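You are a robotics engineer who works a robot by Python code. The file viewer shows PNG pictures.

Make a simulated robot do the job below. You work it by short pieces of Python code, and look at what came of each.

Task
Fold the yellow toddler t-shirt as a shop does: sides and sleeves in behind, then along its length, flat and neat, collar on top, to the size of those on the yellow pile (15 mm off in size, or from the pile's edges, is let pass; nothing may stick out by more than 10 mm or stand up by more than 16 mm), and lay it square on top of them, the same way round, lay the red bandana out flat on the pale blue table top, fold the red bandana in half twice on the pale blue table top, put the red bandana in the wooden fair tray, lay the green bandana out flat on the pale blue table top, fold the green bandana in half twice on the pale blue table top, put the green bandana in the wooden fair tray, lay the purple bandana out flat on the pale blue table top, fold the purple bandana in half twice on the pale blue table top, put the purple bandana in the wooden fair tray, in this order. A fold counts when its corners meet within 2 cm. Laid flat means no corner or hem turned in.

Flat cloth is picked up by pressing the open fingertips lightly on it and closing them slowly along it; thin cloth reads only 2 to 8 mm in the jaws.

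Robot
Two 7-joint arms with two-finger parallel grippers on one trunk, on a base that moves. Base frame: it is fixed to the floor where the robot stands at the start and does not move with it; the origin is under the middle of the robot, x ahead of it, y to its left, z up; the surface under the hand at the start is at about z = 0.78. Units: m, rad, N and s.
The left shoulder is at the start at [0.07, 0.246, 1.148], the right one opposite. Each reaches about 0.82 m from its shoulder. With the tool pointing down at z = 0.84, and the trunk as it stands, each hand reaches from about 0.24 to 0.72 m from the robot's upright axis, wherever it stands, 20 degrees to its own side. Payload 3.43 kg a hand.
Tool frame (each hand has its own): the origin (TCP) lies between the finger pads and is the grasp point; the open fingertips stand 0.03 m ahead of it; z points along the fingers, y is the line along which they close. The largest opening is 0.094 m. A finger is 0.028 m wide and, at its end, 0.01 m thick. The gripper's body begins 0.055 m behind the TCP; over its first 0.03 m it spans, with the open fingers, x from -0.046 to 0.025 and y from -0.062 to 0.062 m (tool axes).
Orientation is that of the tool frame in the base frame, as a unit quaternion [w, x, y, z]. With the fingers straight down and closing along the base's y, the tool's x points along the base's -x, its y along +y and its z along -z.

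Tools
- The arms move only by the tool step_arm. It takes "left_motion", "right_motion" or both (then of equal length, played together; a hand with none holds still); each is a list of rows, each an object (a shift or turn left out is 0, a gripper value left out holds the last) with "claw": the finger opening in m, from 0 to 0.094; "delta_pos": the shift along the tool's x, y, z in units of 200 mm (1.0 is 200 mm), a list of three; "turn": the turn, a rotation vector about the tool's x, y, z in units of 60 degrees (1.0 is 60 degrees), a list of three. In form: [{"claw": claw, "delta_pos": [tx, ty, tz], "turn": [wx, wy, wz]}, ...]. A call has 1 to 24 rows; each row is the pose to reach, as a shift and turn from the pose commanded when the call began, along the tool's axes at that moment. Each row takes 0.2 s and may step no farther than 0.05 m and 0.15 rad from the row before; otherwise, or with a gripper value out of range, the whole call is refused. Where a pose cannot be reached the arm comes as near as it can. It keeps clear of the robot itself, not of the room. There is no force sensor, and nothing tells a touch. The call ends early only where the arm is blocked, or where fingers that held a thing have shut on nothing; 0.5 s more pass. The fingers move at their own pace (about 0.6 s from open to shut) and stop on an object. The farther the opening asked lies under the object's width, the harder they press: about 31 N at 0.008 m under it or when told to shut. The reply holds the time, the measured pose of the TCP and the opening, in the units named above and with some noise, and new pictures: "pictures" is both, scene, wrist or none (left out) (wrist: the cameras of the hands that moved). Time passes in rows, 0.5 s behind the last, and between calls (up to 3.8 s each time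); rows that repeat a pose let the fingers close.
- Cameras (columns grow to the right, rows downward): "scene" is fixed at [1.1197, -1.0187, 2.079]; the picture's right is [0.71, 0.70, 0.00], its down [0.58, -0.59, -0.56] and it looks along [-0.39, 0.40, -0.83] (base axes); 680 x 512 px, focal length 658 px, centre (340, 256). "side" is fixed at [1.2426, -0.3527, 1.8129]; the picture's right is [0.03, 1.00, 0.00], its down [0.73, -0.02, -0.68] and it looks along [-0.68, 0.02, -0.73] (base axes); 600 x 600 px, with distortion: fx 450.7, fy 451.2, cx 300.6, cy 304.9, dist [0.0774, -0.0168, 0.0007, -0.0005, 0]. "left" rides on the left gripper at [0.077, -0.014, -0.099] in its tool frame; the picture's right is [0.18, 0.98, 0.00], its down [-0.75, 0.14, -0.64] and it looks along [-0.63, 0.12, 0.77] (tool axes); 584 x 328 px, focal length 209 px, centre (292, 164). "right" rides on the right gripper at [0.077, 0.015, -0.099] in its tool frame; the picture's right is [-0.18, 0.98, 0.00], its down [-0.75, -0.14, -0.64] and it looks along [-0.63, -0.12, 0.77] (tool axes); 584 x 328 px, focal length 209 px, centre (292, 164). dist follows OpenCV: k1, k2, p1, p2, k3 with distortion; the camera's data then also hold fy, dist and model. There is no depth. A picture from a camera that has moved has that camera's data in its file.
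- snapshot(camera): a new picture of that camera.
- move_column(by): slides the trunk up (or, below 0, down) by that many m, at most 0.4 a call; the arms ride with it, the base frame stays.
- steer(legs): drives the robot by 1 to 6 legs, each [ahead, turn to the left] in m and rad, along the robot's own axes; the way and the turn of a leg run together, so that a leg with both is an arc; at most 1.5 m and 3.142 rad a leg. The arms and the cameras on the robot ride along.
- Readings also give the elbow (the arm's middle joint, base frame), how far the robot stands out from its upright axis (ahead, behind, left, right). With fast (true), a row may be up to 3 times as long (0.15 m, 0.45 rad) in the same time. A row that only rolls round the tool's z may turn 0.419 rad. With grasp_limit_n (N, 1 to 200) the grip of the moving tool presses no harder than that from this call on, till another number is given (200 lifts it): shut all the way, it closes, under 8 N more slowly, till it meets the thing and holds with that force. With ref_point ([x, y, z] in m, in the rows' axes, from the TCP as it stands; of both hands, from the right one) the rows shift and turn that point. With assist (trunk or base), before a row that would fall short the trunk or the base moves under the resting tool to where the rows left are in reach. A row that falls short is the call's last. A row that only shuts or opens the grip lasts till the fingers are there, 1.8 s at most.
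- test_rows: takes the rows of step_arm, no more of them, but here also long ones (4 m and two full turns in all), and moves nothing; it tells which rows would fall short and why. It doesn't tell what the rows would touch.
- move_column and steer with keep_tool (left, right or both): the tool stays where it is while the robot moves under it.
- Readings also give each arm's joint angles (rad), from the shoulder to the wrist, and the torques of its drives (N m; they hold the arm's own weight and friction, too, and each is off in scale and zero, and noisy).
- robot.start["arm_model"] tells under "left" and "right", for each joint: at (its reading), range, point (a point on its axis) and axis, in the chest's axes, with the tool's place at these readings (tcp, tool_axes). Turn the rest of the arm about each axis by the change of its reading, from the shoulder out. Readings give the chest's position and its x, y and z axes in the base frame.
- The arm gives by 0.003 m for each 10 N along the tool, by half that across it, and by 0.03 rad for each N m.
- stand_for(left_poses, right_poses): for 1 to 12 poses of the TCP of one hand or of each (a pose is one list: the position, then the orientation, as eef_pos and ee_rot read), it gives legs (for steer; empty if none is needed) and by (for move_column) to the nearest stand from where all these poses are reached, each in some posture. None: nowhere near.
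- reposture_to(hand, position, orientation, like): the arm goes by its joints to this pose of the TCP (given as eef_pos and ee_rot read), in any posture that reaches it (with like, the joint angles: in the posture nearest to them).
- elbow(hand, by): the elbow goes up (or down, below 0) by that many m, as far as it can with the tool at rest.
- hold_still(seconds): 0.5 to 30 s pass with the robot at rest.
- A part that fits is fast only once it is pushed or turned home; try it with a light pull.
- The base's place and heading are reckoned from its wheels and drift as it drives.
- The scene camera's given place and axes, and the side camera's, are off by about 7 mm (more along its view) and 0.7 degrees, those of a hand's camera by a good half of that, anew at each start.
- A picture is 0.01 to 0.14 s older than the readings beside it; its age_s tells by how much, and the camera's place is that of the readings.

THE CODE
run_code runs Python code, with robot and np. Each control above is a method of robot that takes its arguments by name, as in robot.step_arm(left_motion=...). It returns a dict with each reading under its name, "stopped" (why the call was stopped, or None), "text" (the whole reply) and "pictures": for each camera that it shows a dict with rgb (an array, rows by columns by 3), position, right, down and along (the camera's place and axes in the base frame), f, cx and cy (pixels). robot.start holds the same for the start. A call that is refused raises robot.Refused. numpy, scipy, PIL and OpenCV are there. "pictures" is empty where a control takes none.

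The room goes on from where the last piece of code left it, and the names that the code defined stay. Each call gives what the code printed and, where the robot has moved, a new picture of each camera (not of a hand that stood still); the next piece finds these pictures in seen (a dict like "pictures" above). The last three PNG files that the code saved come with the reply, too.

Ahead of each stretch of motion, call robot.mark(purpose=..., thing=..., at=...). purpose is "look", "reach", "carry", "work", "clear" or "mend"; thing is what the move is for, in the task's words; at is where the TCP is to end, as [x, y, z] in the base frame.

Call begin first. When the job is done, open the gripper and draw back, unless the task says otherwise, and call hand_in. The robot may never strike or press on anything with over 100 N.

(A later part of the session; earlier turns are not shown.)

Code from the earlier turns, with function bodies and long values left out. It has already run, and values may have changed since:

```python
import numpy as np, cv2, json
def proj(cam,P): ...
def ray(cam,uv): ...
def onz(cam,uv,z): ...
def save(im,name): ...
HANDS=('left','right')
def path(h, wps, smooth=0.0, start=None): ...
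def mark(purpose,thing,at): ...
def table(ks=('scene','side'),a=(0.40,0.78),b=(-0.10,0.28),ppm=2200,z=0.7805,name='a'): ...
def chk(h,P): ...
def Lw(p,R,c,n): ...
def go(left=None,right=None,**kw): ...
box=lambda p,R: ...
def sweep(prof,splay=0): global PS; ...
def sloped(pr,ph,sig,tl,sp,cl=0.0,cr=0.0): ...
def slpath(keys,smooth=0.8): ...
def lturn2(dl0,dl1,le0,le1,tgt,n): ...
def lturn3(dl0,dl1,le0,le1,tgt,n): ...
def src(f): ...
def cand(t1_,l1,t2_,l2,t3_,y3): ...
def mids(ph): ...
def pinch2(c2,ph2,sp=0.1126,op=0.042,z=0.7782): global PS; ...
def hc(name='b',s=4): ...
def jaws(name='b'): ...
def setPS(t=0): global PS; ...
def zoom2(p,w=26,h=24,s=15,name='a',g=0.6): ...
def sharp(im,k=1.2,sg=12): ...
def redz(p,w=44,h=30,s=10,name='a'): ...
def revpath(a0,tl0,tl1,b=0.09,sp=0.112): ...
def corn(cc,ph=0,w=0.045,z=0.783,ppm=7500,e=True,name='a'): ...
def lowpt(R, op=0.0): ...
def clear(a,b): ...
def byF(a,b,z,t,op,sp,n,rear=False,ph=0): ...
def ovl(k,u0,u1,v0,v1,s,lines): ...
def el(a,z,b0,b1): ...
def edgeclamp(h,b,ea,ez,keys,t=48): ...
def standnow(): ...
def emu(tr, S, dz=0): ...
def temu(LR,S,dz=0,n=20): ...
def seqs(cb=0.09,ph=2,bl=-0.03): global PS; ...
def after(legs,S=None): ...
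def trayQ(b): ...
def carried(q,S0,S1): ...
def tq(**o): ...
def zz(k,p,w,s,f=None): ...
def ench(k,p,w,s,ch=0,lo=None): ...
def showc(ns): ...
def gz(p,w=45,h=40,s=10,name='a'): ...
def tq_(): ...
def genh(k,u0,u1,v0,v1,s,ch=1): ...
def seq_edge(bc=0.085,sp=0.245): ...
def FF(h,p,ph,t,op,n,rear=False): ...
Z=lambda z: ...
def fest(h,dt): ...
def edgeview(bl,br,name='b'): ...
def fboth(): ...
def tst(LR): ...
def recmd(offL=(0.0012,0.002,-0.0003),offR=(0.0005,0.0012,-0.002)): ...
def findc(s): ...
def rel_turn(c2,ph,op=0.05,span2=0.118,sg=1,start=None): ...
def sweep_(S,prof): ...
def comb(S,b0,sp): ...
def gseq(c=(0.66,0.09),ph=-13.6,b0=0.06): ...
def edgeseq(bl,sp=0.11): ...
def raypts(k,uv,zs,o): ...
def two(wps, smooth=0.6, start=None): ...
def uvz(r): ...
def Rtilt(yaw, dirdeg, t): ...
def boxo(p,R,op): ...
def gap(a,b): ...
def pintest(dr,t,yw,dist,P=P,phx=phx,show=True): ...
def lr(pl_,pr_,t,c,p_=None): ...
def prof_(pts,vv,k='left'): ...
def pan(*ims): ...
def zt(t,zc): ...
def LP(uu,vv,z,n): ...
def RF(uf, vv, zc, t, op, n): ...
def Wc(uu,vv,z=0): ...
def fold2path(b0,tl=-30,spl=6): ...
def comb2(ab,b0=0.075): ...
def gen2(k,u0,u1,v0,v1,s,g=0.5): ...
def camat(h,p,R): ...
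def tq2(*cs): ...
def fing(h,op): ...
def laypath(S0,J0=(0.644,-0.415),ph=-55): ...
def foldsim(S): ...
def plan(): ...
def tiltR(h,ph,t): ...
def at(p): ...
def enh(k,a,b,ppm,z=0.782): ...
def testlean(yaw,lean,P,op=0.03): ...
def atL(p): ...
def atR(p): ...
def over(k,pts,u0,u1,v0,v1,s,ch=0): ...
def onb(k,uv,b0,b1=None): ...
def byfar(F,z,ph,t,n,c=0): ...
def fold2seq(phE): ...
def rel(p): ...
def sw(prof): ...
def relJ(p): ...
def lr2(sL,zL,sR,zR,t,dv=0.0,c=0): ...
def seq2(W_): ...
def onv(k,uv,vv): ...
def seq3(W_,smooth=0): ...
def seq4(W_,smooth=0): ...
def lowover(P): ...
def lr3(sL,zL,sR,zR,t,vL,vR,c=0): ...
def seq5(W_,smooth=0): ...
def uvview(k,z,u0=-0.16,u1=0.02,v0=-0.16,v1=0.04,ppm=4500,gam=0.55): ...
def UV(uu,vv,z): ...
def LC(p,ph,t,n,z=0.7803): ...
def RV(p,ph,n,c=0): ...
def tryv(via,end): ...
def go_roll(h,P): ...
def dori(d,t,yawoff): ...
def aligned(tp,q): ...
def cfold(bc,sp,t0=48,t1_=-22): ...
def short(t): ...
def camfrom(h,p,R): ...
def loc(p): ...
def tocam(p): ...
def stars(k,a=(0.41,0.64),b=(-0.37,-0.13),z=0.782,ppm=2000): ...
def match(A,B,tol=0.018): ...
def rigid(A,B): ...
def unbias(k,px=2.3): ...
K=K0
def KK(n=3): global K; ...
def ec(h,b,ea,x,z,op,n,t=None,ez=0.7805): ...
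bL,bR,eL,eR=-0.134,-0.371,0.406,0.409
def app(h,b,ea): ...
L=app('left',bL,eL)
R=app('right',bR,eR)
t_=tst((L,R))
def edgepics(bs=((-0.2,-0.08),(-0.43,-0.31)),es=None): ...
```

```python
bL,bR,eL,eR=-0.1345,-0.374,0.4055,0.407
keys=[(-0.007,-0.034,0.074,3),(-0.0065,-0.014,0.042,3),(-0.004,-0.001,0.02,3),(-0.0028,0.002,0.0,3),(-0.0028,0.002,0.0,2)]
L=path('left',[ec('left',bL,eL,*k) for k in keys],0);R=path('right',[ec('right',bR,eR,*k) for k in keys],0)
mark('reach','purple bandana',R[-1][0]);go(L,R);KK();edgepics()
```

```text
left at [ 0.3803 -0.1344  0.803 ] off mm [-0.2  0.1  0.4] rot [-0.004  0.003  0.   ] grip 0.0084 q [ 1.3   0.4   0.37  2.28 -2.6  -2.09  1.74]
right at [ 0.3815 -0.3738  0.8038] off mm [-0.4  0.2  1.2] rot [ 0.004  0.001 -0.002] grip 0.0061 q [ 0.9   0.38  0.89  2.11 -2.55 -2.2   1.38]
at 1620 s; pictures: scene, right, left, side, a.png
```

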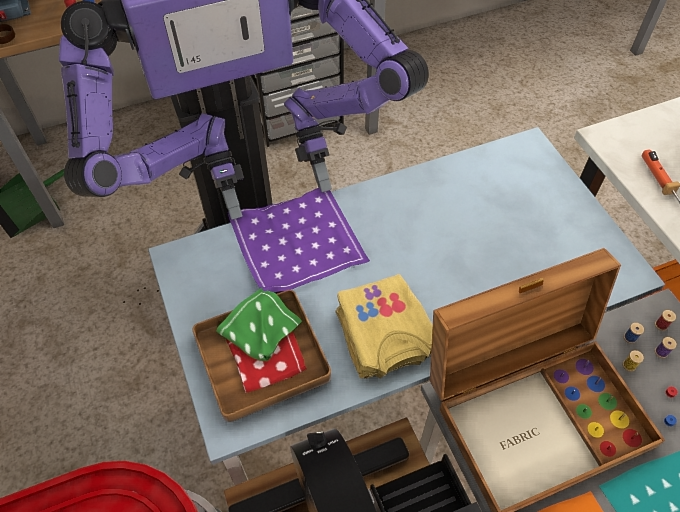

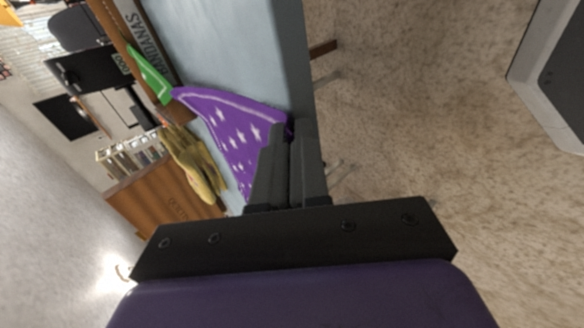

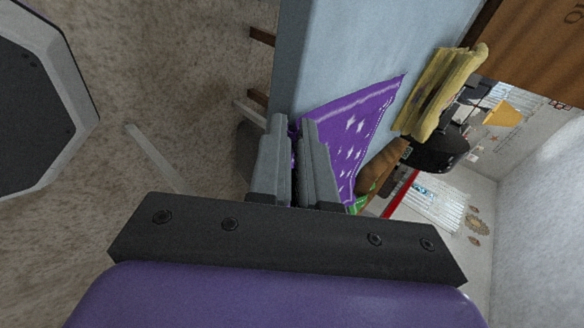

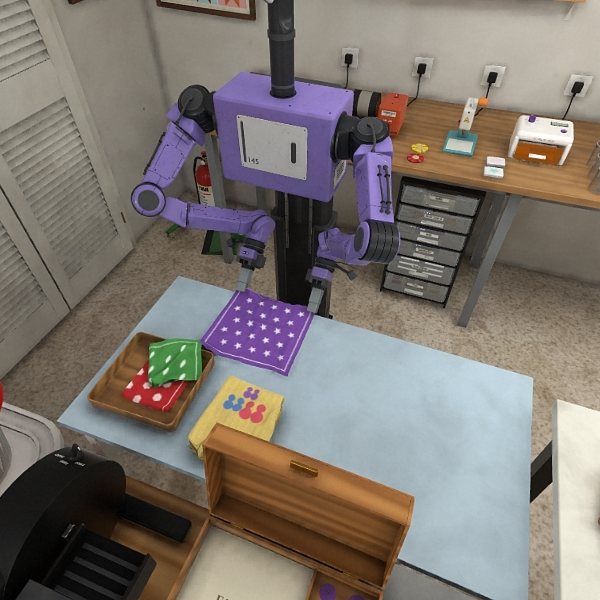

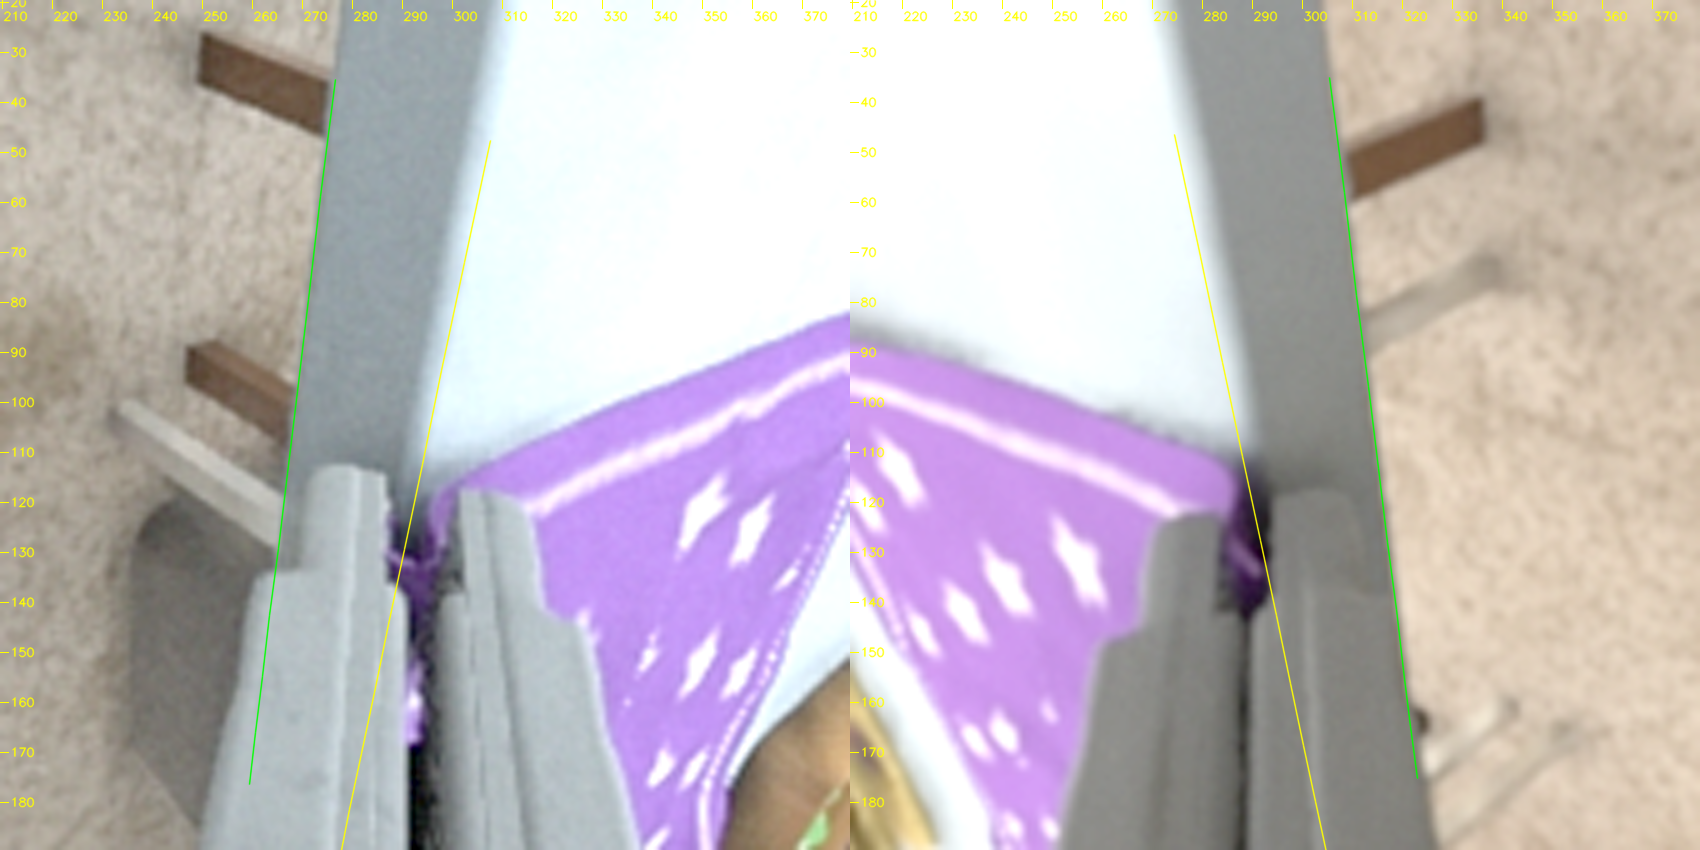

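```python
def two_(W_,smooth=0.7):
    # rows: (aL,bL,zL,aR,bR,zR,tilt,claw,n)
    L=path('left',[Lw(np.array(w[0:3]),tiltR('left',0,w[6]),w[7],w[8]) for w in W_],smooth);R=path('right',[Lw(np.array(w[3:6]),tiltR('right',0,w[6]),w[7],w[8]) for w in W_],smooth);return L,R
W_=[(0.422,-0.1345,0.815,0.423,-0.3735,0.815,42,None,3),(0.458,-0.134,0.852,0.459,-0.372,0.852,20,None,4),(0.50,-0.134,0.886,0.50,-0.37,0.887,4,None,4),(0.535,-0.133,0.886,0.535,-0.368,0.889,-6,None,3),(0.568,-0.133,0.862,0.566,-0.367,0.868,-14,None,3),(0.595,-0.132,0.832,0.592,-0.365,0.842,-20,None,3)]
L,R=two_(W_);t_=tst((L,R));print(t_,chk('left',L))
def zoomj(name='b'): save(pan(genh('left',265,325,100,165,14,0),genh('right',260,320,100,165,14,0)),name)
if t_.startswith('every'):
    mark('work','purple bandana (first fold)',(0.625,-0.365,0.81));go(L,R);KK()
    save(pan(gen2('left',180,420,20,210,4,0.6),gen2('right',170,410,20,210,4,0.6)),'a');zoomj()
    save(pan(gen2('side',180,310,280,390,7,0.7),gen2('scene',230,390,190,310,6,0.7)),'c')
```

```text
every row is in reach [0.016 0.096]
left at [ 0.605  -0.1322  0.8608] off mm [-0.3 -0.2  0.6] rot [-0.004  0.002 -0.005] grip 0.0023 q [ 1.78  0.31  0.58  1.35 -0.42 -1.23 -0.7 ]
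right at [ 0.6015 -0.3649  0.8715] off mm [-0.7  0.1  1.3] rot [-0.    -0.001 -0.002] grip 0.0064 q [ 1.26  0.28  1.46  1.2  -0.93 -1.81 -0.08]
at 1625 s; pictures: scene, right, left, side, a.png, b.png, c.png
```

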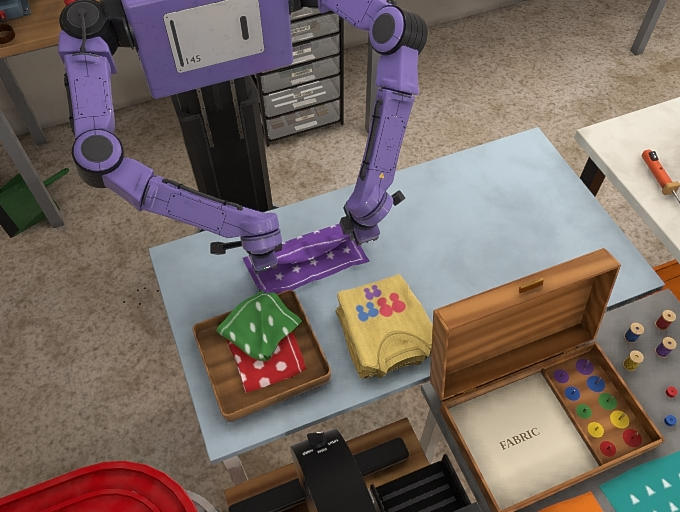

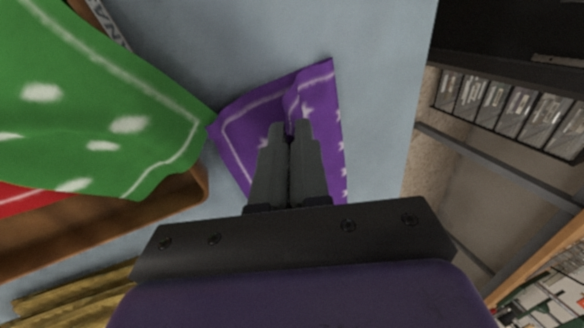

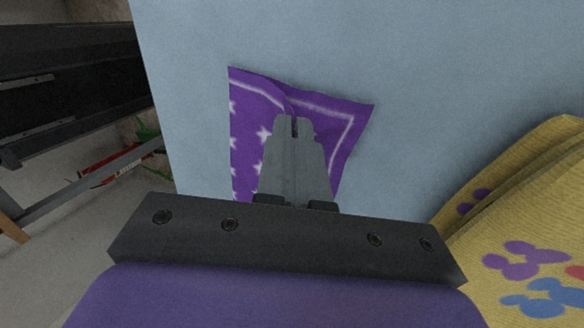

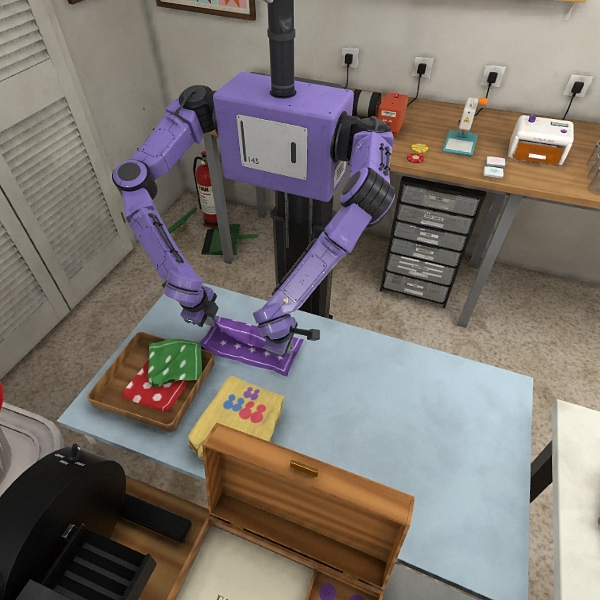

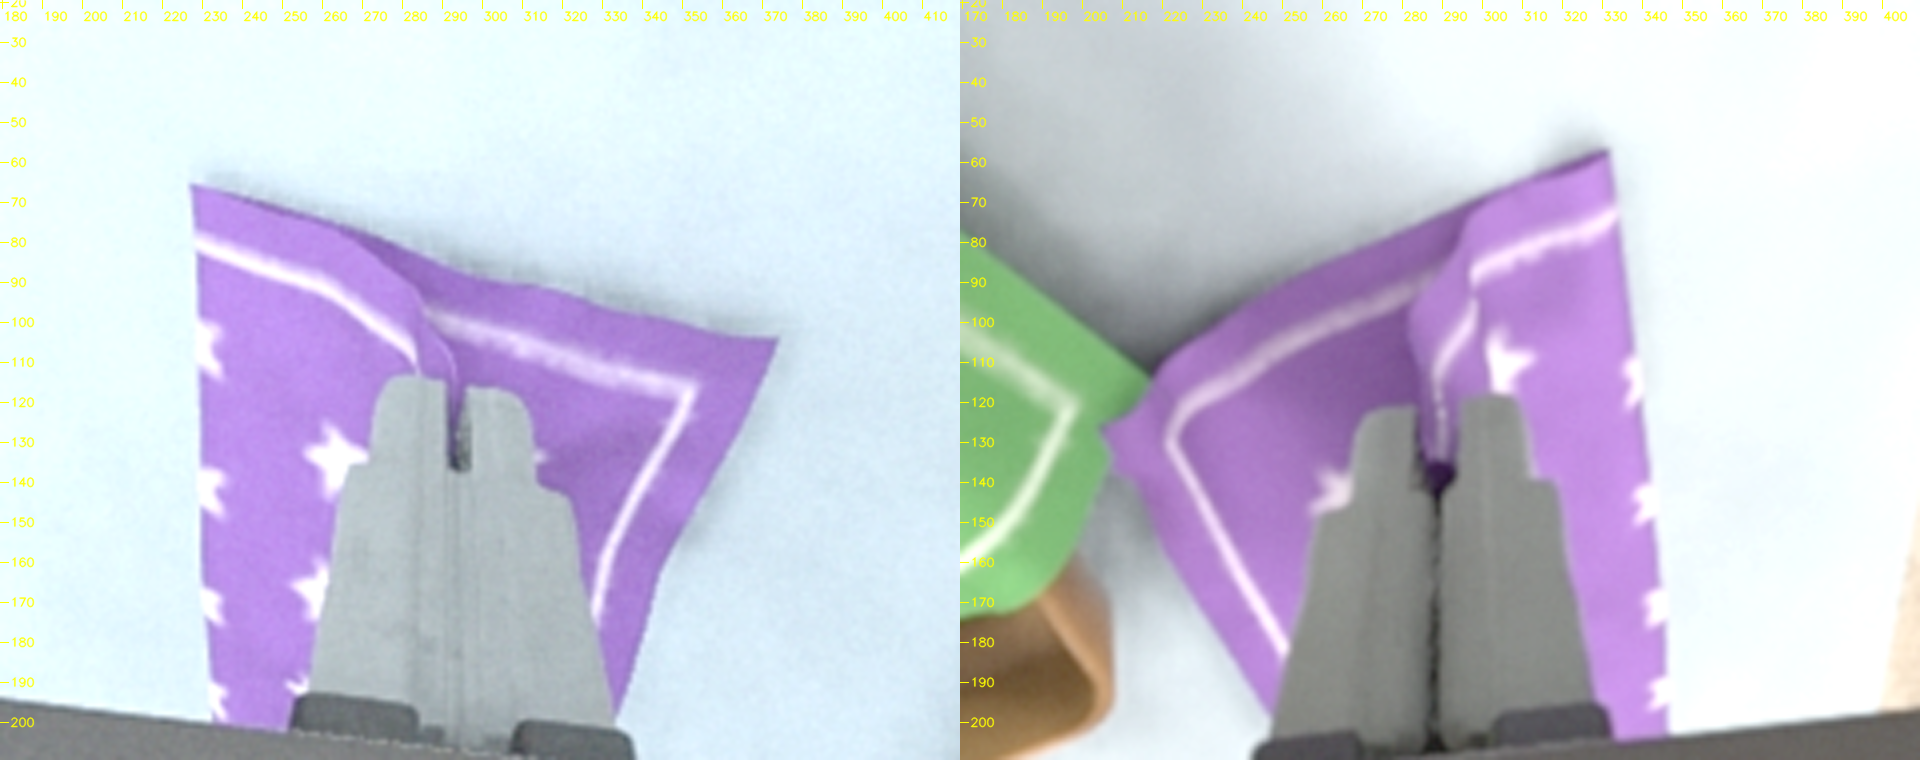

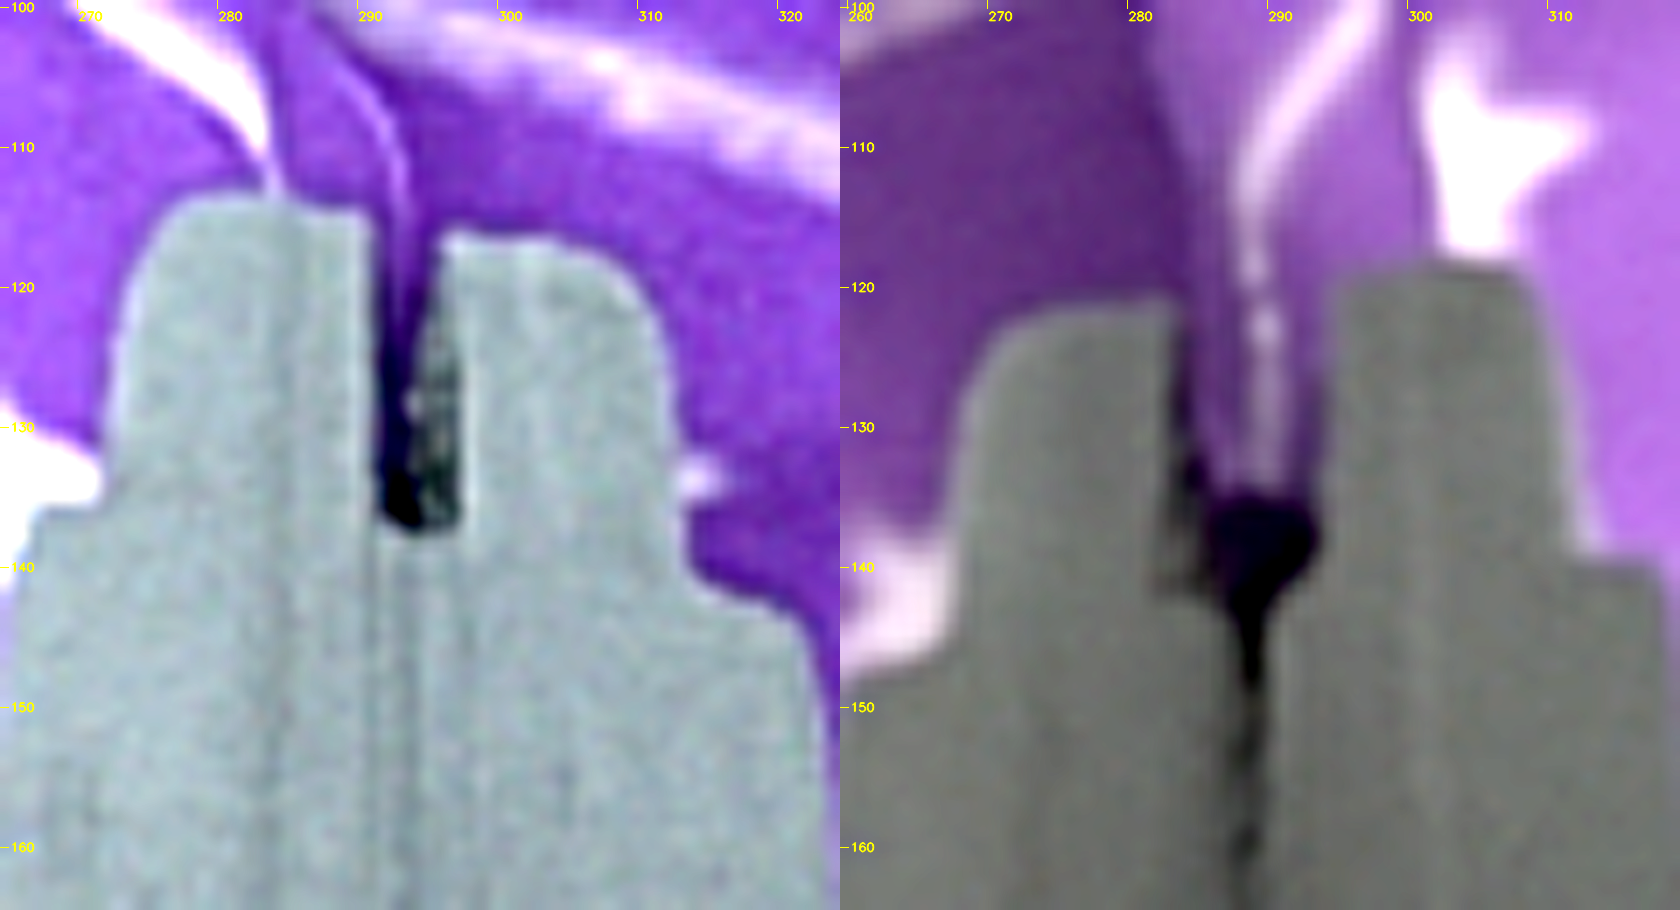

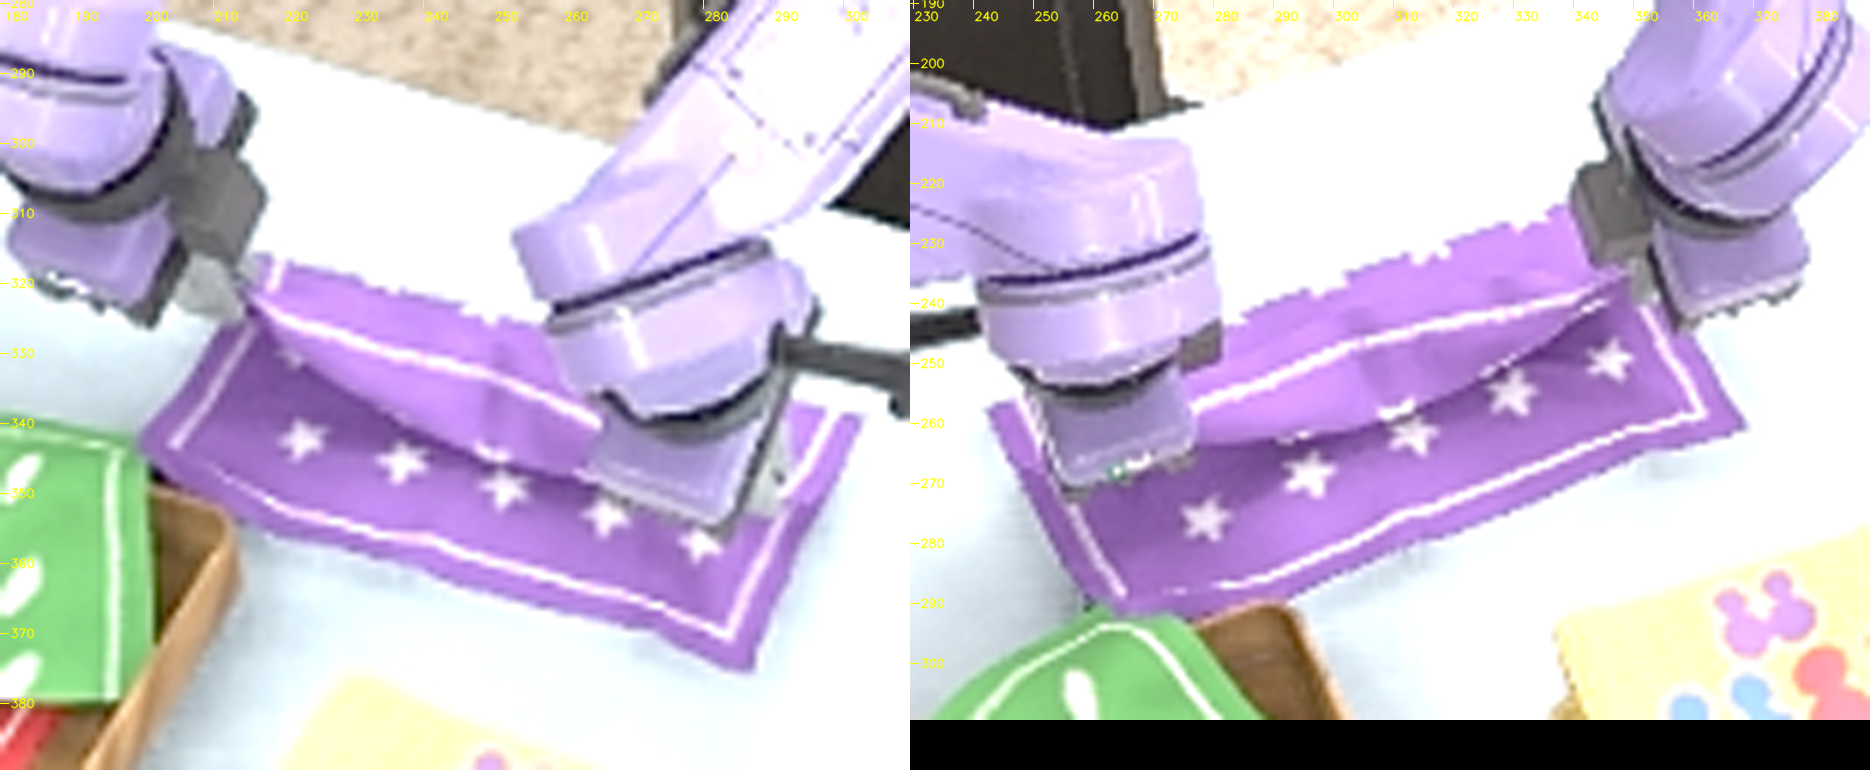

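```python
print('foldL',onz(K['left'],np.array((227.3,65.5)),0.784),tq(left=(227.3,65.5),side=(303,338.5)))
print('Pb',onz(K['left'],np.array((374,104)),0.782),tq(left=(374,104),side=(287,375.8),scene=(368.7,261)))
print('foldR',onz(K['right'],np.array((331.5,57)),0.784),tq(right=(331.5,57),scene=(242.5,257.5)))
print('J',tq(right=(204.5,126),side=(199,343)))
print('wl mid',tq(side=(249,333.5),scene=(304,247)),'low',tq(side=(249,345),scene=(309,258.5)))
save(pan(genh('side',210,300,310,360,14,0)),'a');save(genh('scene',270,360,220,275,14,0),'b')
```

```text
foldL [ 0.51172464 -0.11608283  0.784     ] (array([ 0.5042, -0.1204,  0.7744]), [1.3, 1.3])
Pb [ 0.64391382 -0.11096376  0.782     ] (array([ 0.6431, -0.1135,  0.78  ]), [2.1, 0.7, 1.4])
foldR [ 0.52654142 -0.39218721  0.784     ] (array([ 0.5295, -0.3934,  0.7919]), [1.3, 1.3])
J (array([ 0.6491, -0.3764,  0.8091]), [0.4, 0.4])
wl mid (array([ 0.5799, -0.2537,  0.828 ]), [1.0, 1.0]) low (array([ 0.596 , -0.2483,  0.7985]), [1.5, 1.5])
at 1625 s; pictures: a.png, b.png
```

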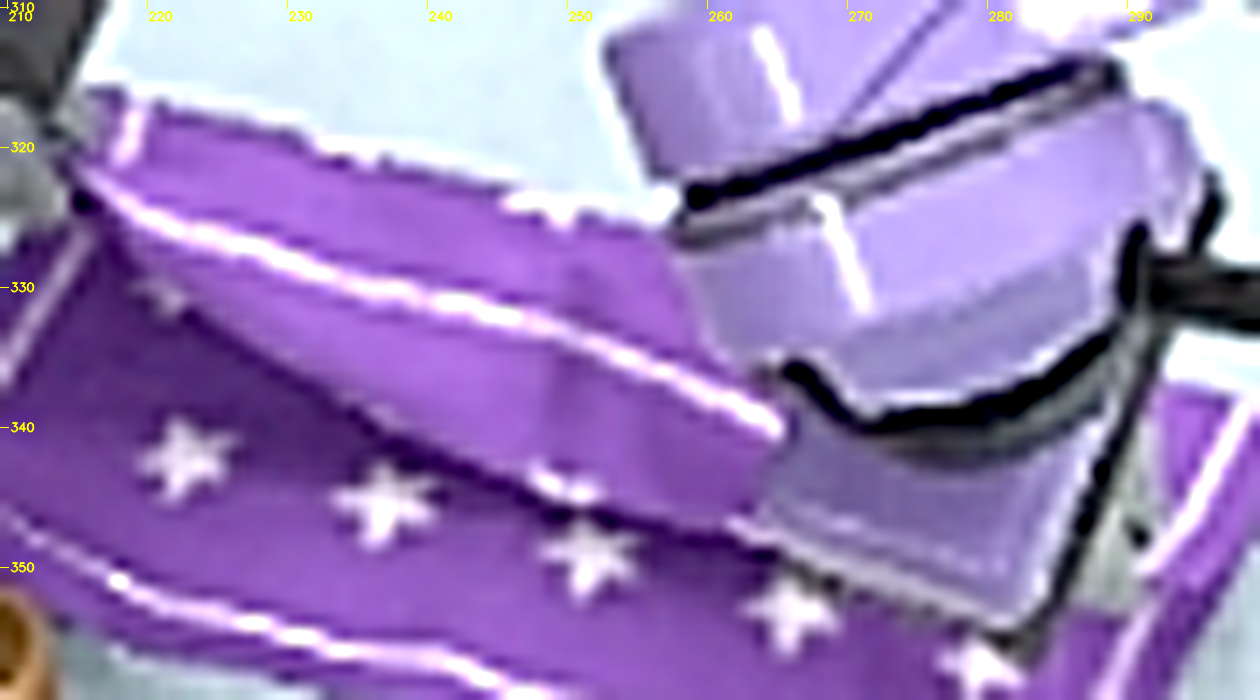

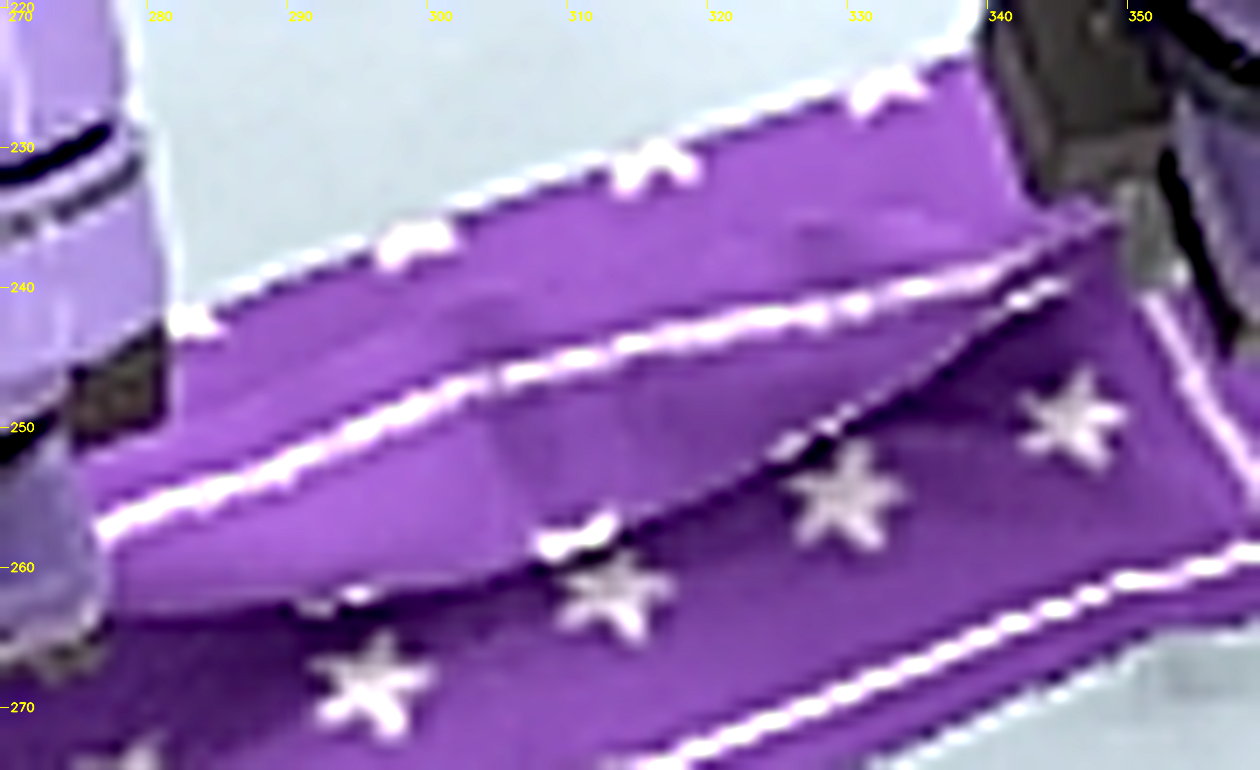

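```python
W_=[(0.606,-0.1305,0.813,0.610,-0.367,0.826,-26,None,3),(0.616,-0.129,0.794,0.624,-0.367,0.809,-31,None,4)]
L,R=two_(W_,0.5);t_=tst((L,R));print(t_,chk('left',L))
if t_.startswith('every'):
    go(L,R);KK()
    save(pan(gen2('left',180,420,20,210,4,0.6),gen2('right',170,410,20,210,4,0.6)),'a')
    save(pan(gen2('side',180,310,280,390,7,0.7),gen2('scene',230,390,190,310,6,0.7)),'c')
```

```text
every row is in reach [0.008 0.035]
left at [ 0.6312 -0.1297  0.8199] off mm [-0.3 -0.7  0.2] rot [-0.001 -0.001 -0.004] grip 0.0023 q [ 1.47  0.15  0.64  0.78 -0.16 -1.64 -0.76]
right at [ 0.6384 -0.3672  0.8362] off mm [-1.  -0.2  1.5] rot [ 0.003 -0.005 -0.   ] grip 0.0064 q [ 1.18 -0.14  1.49  0.32 -0.74 -2.05 -0.42]
at 1627 s; pictures: scene, right, left, side, a.png, c.png
```

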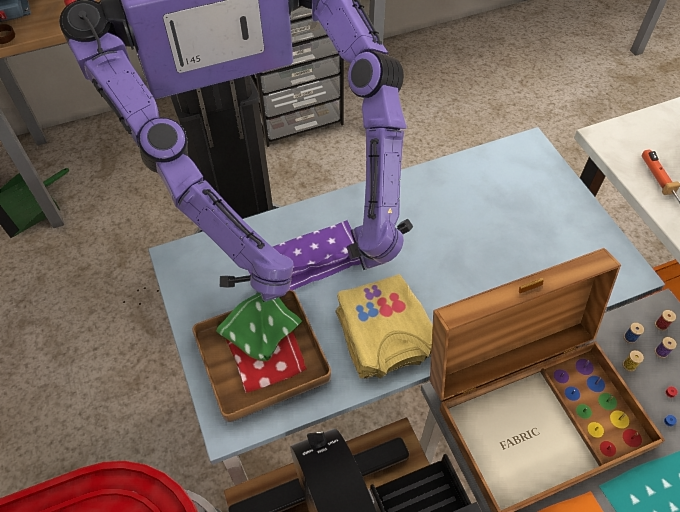

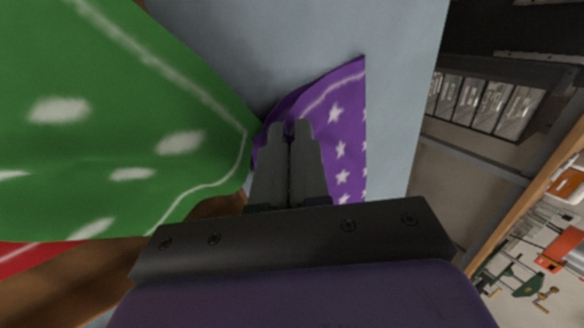

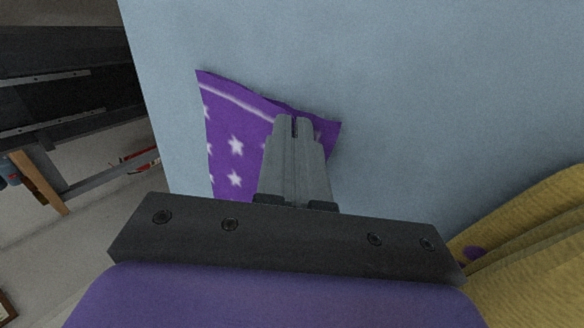

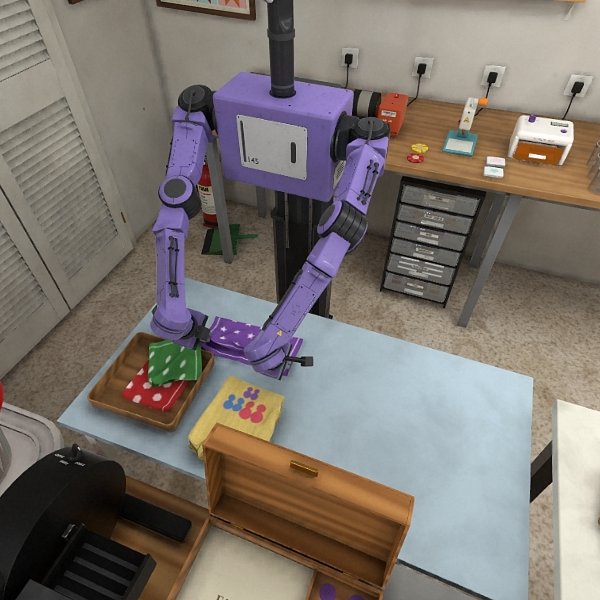

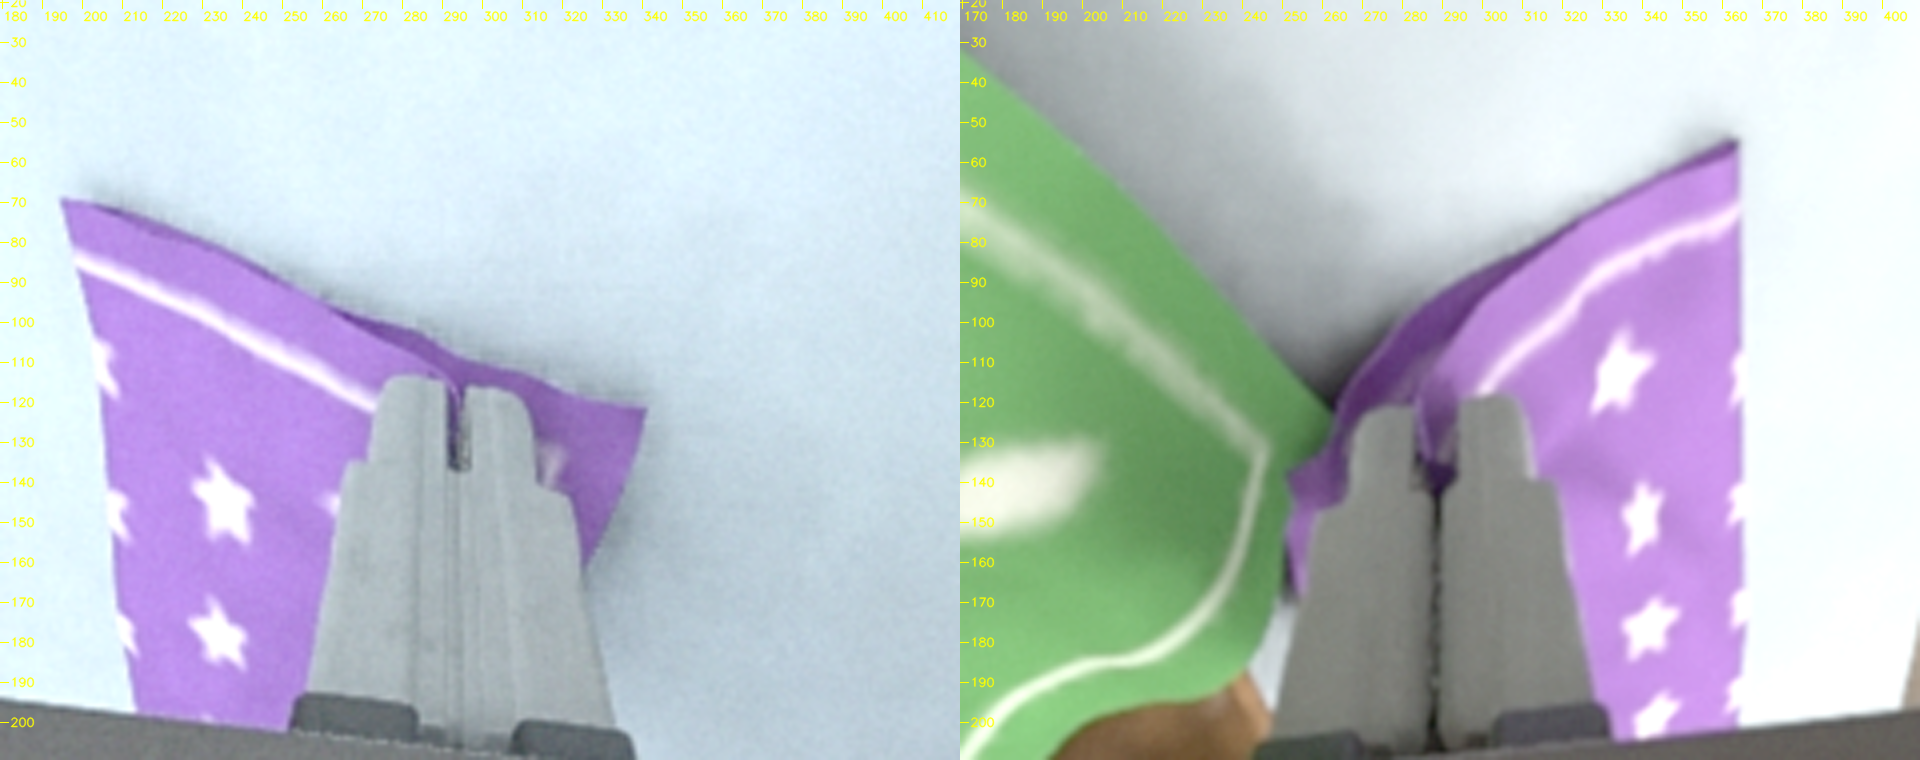

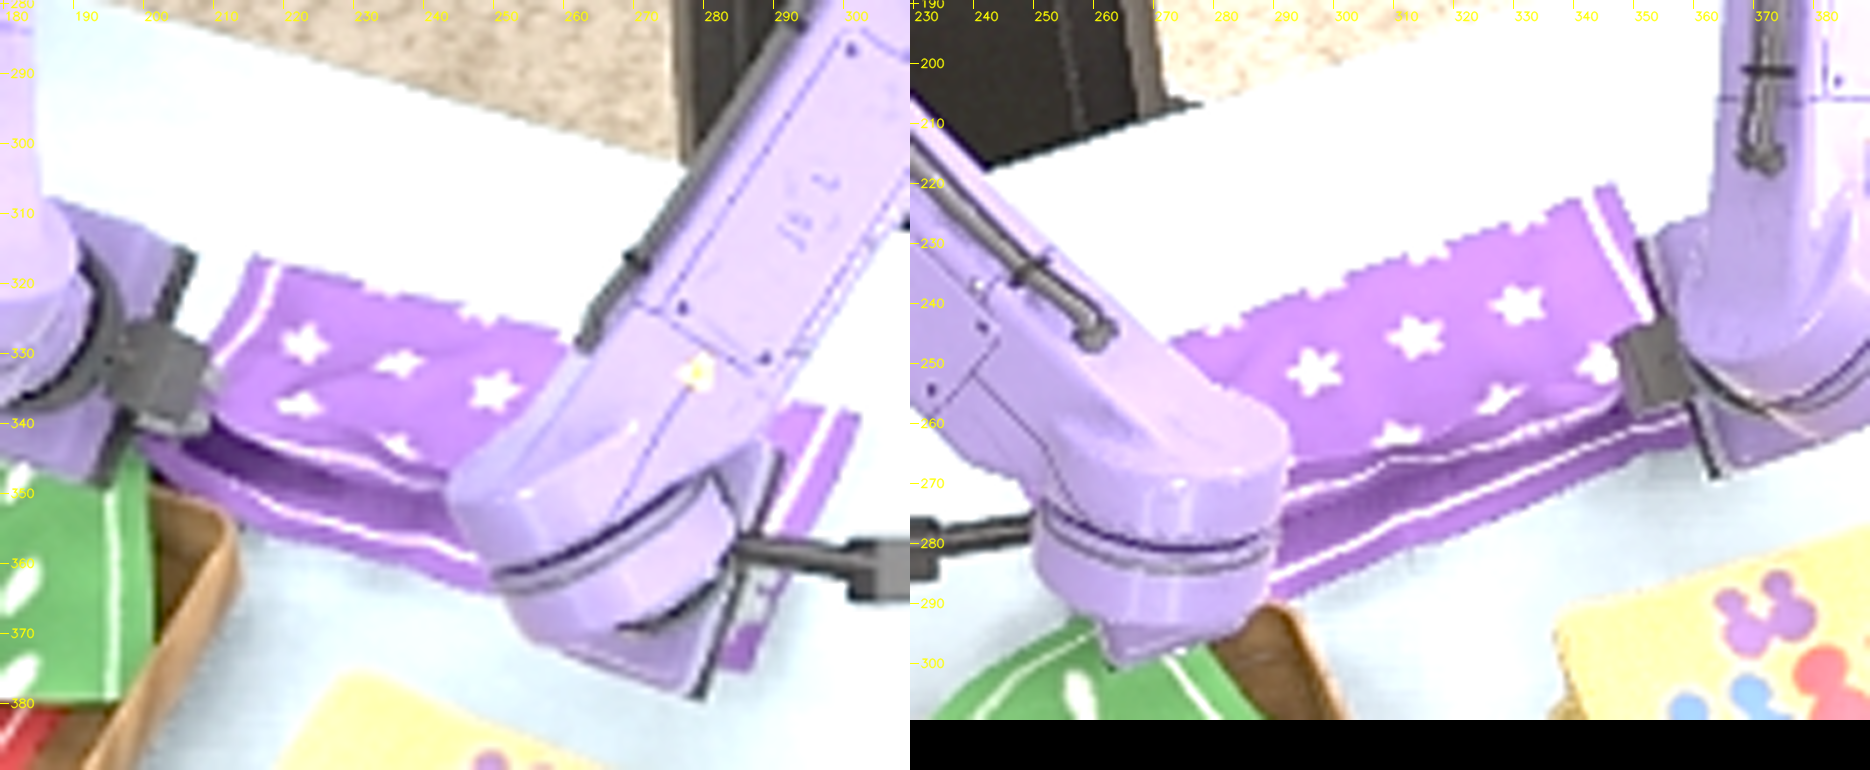

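```python
W_=[(0.620,-0.129,0.797,0.626,-0.367,0.812,-29,0.018,3),(0.633,-0.129,0.804,0.637,-0.367,0.822,-22,0.026,3),(0.645,-0.125,0.835,0.648,-0.37,0.85,-10,0.03,3),(0.62,-0.10,0.865,0.62,-0.40,0.875,0,0.03,3)]
L,R=two_(W_,0.4);t_=tst((L,R));print(t_,chk('left',L))
if t_.startswith('every'):
    mark('clear','purple bandana',R[-1][0]);go(L,R);KK()
    save(pan(gen2('left',180,420,20,210,4,0.6),gen2('right',170,410,20,210,4,0.6)),'a')
    table(a=(0.46,0.72),b=(-0.44,-0.06),ppm=2500,z=0.785,name='b')
```

```text
every row is in reach [0.017 0.07 ]
left at [ 0.6205 -0.1     0.8947] off mm [ 0.5 -0.  -0.3] rot [-0.006  0.002 -0.002] grip 0.0302 q [ 2.05  0.39  0.41  1.7  -0.79 -0.76 -0.64]
right at [ 0.6188 -0.3996  0.9057] off mm [-1.2  0.4  0.7] rot [ 0.002  0.003 -0.   ] grip 0.0304 q [ 1.39  0.51  1.4   1.6  -1.27 -1.57  0.01]
at 1630 s; pictures: scene, right, left, side, a.png, b.png
```

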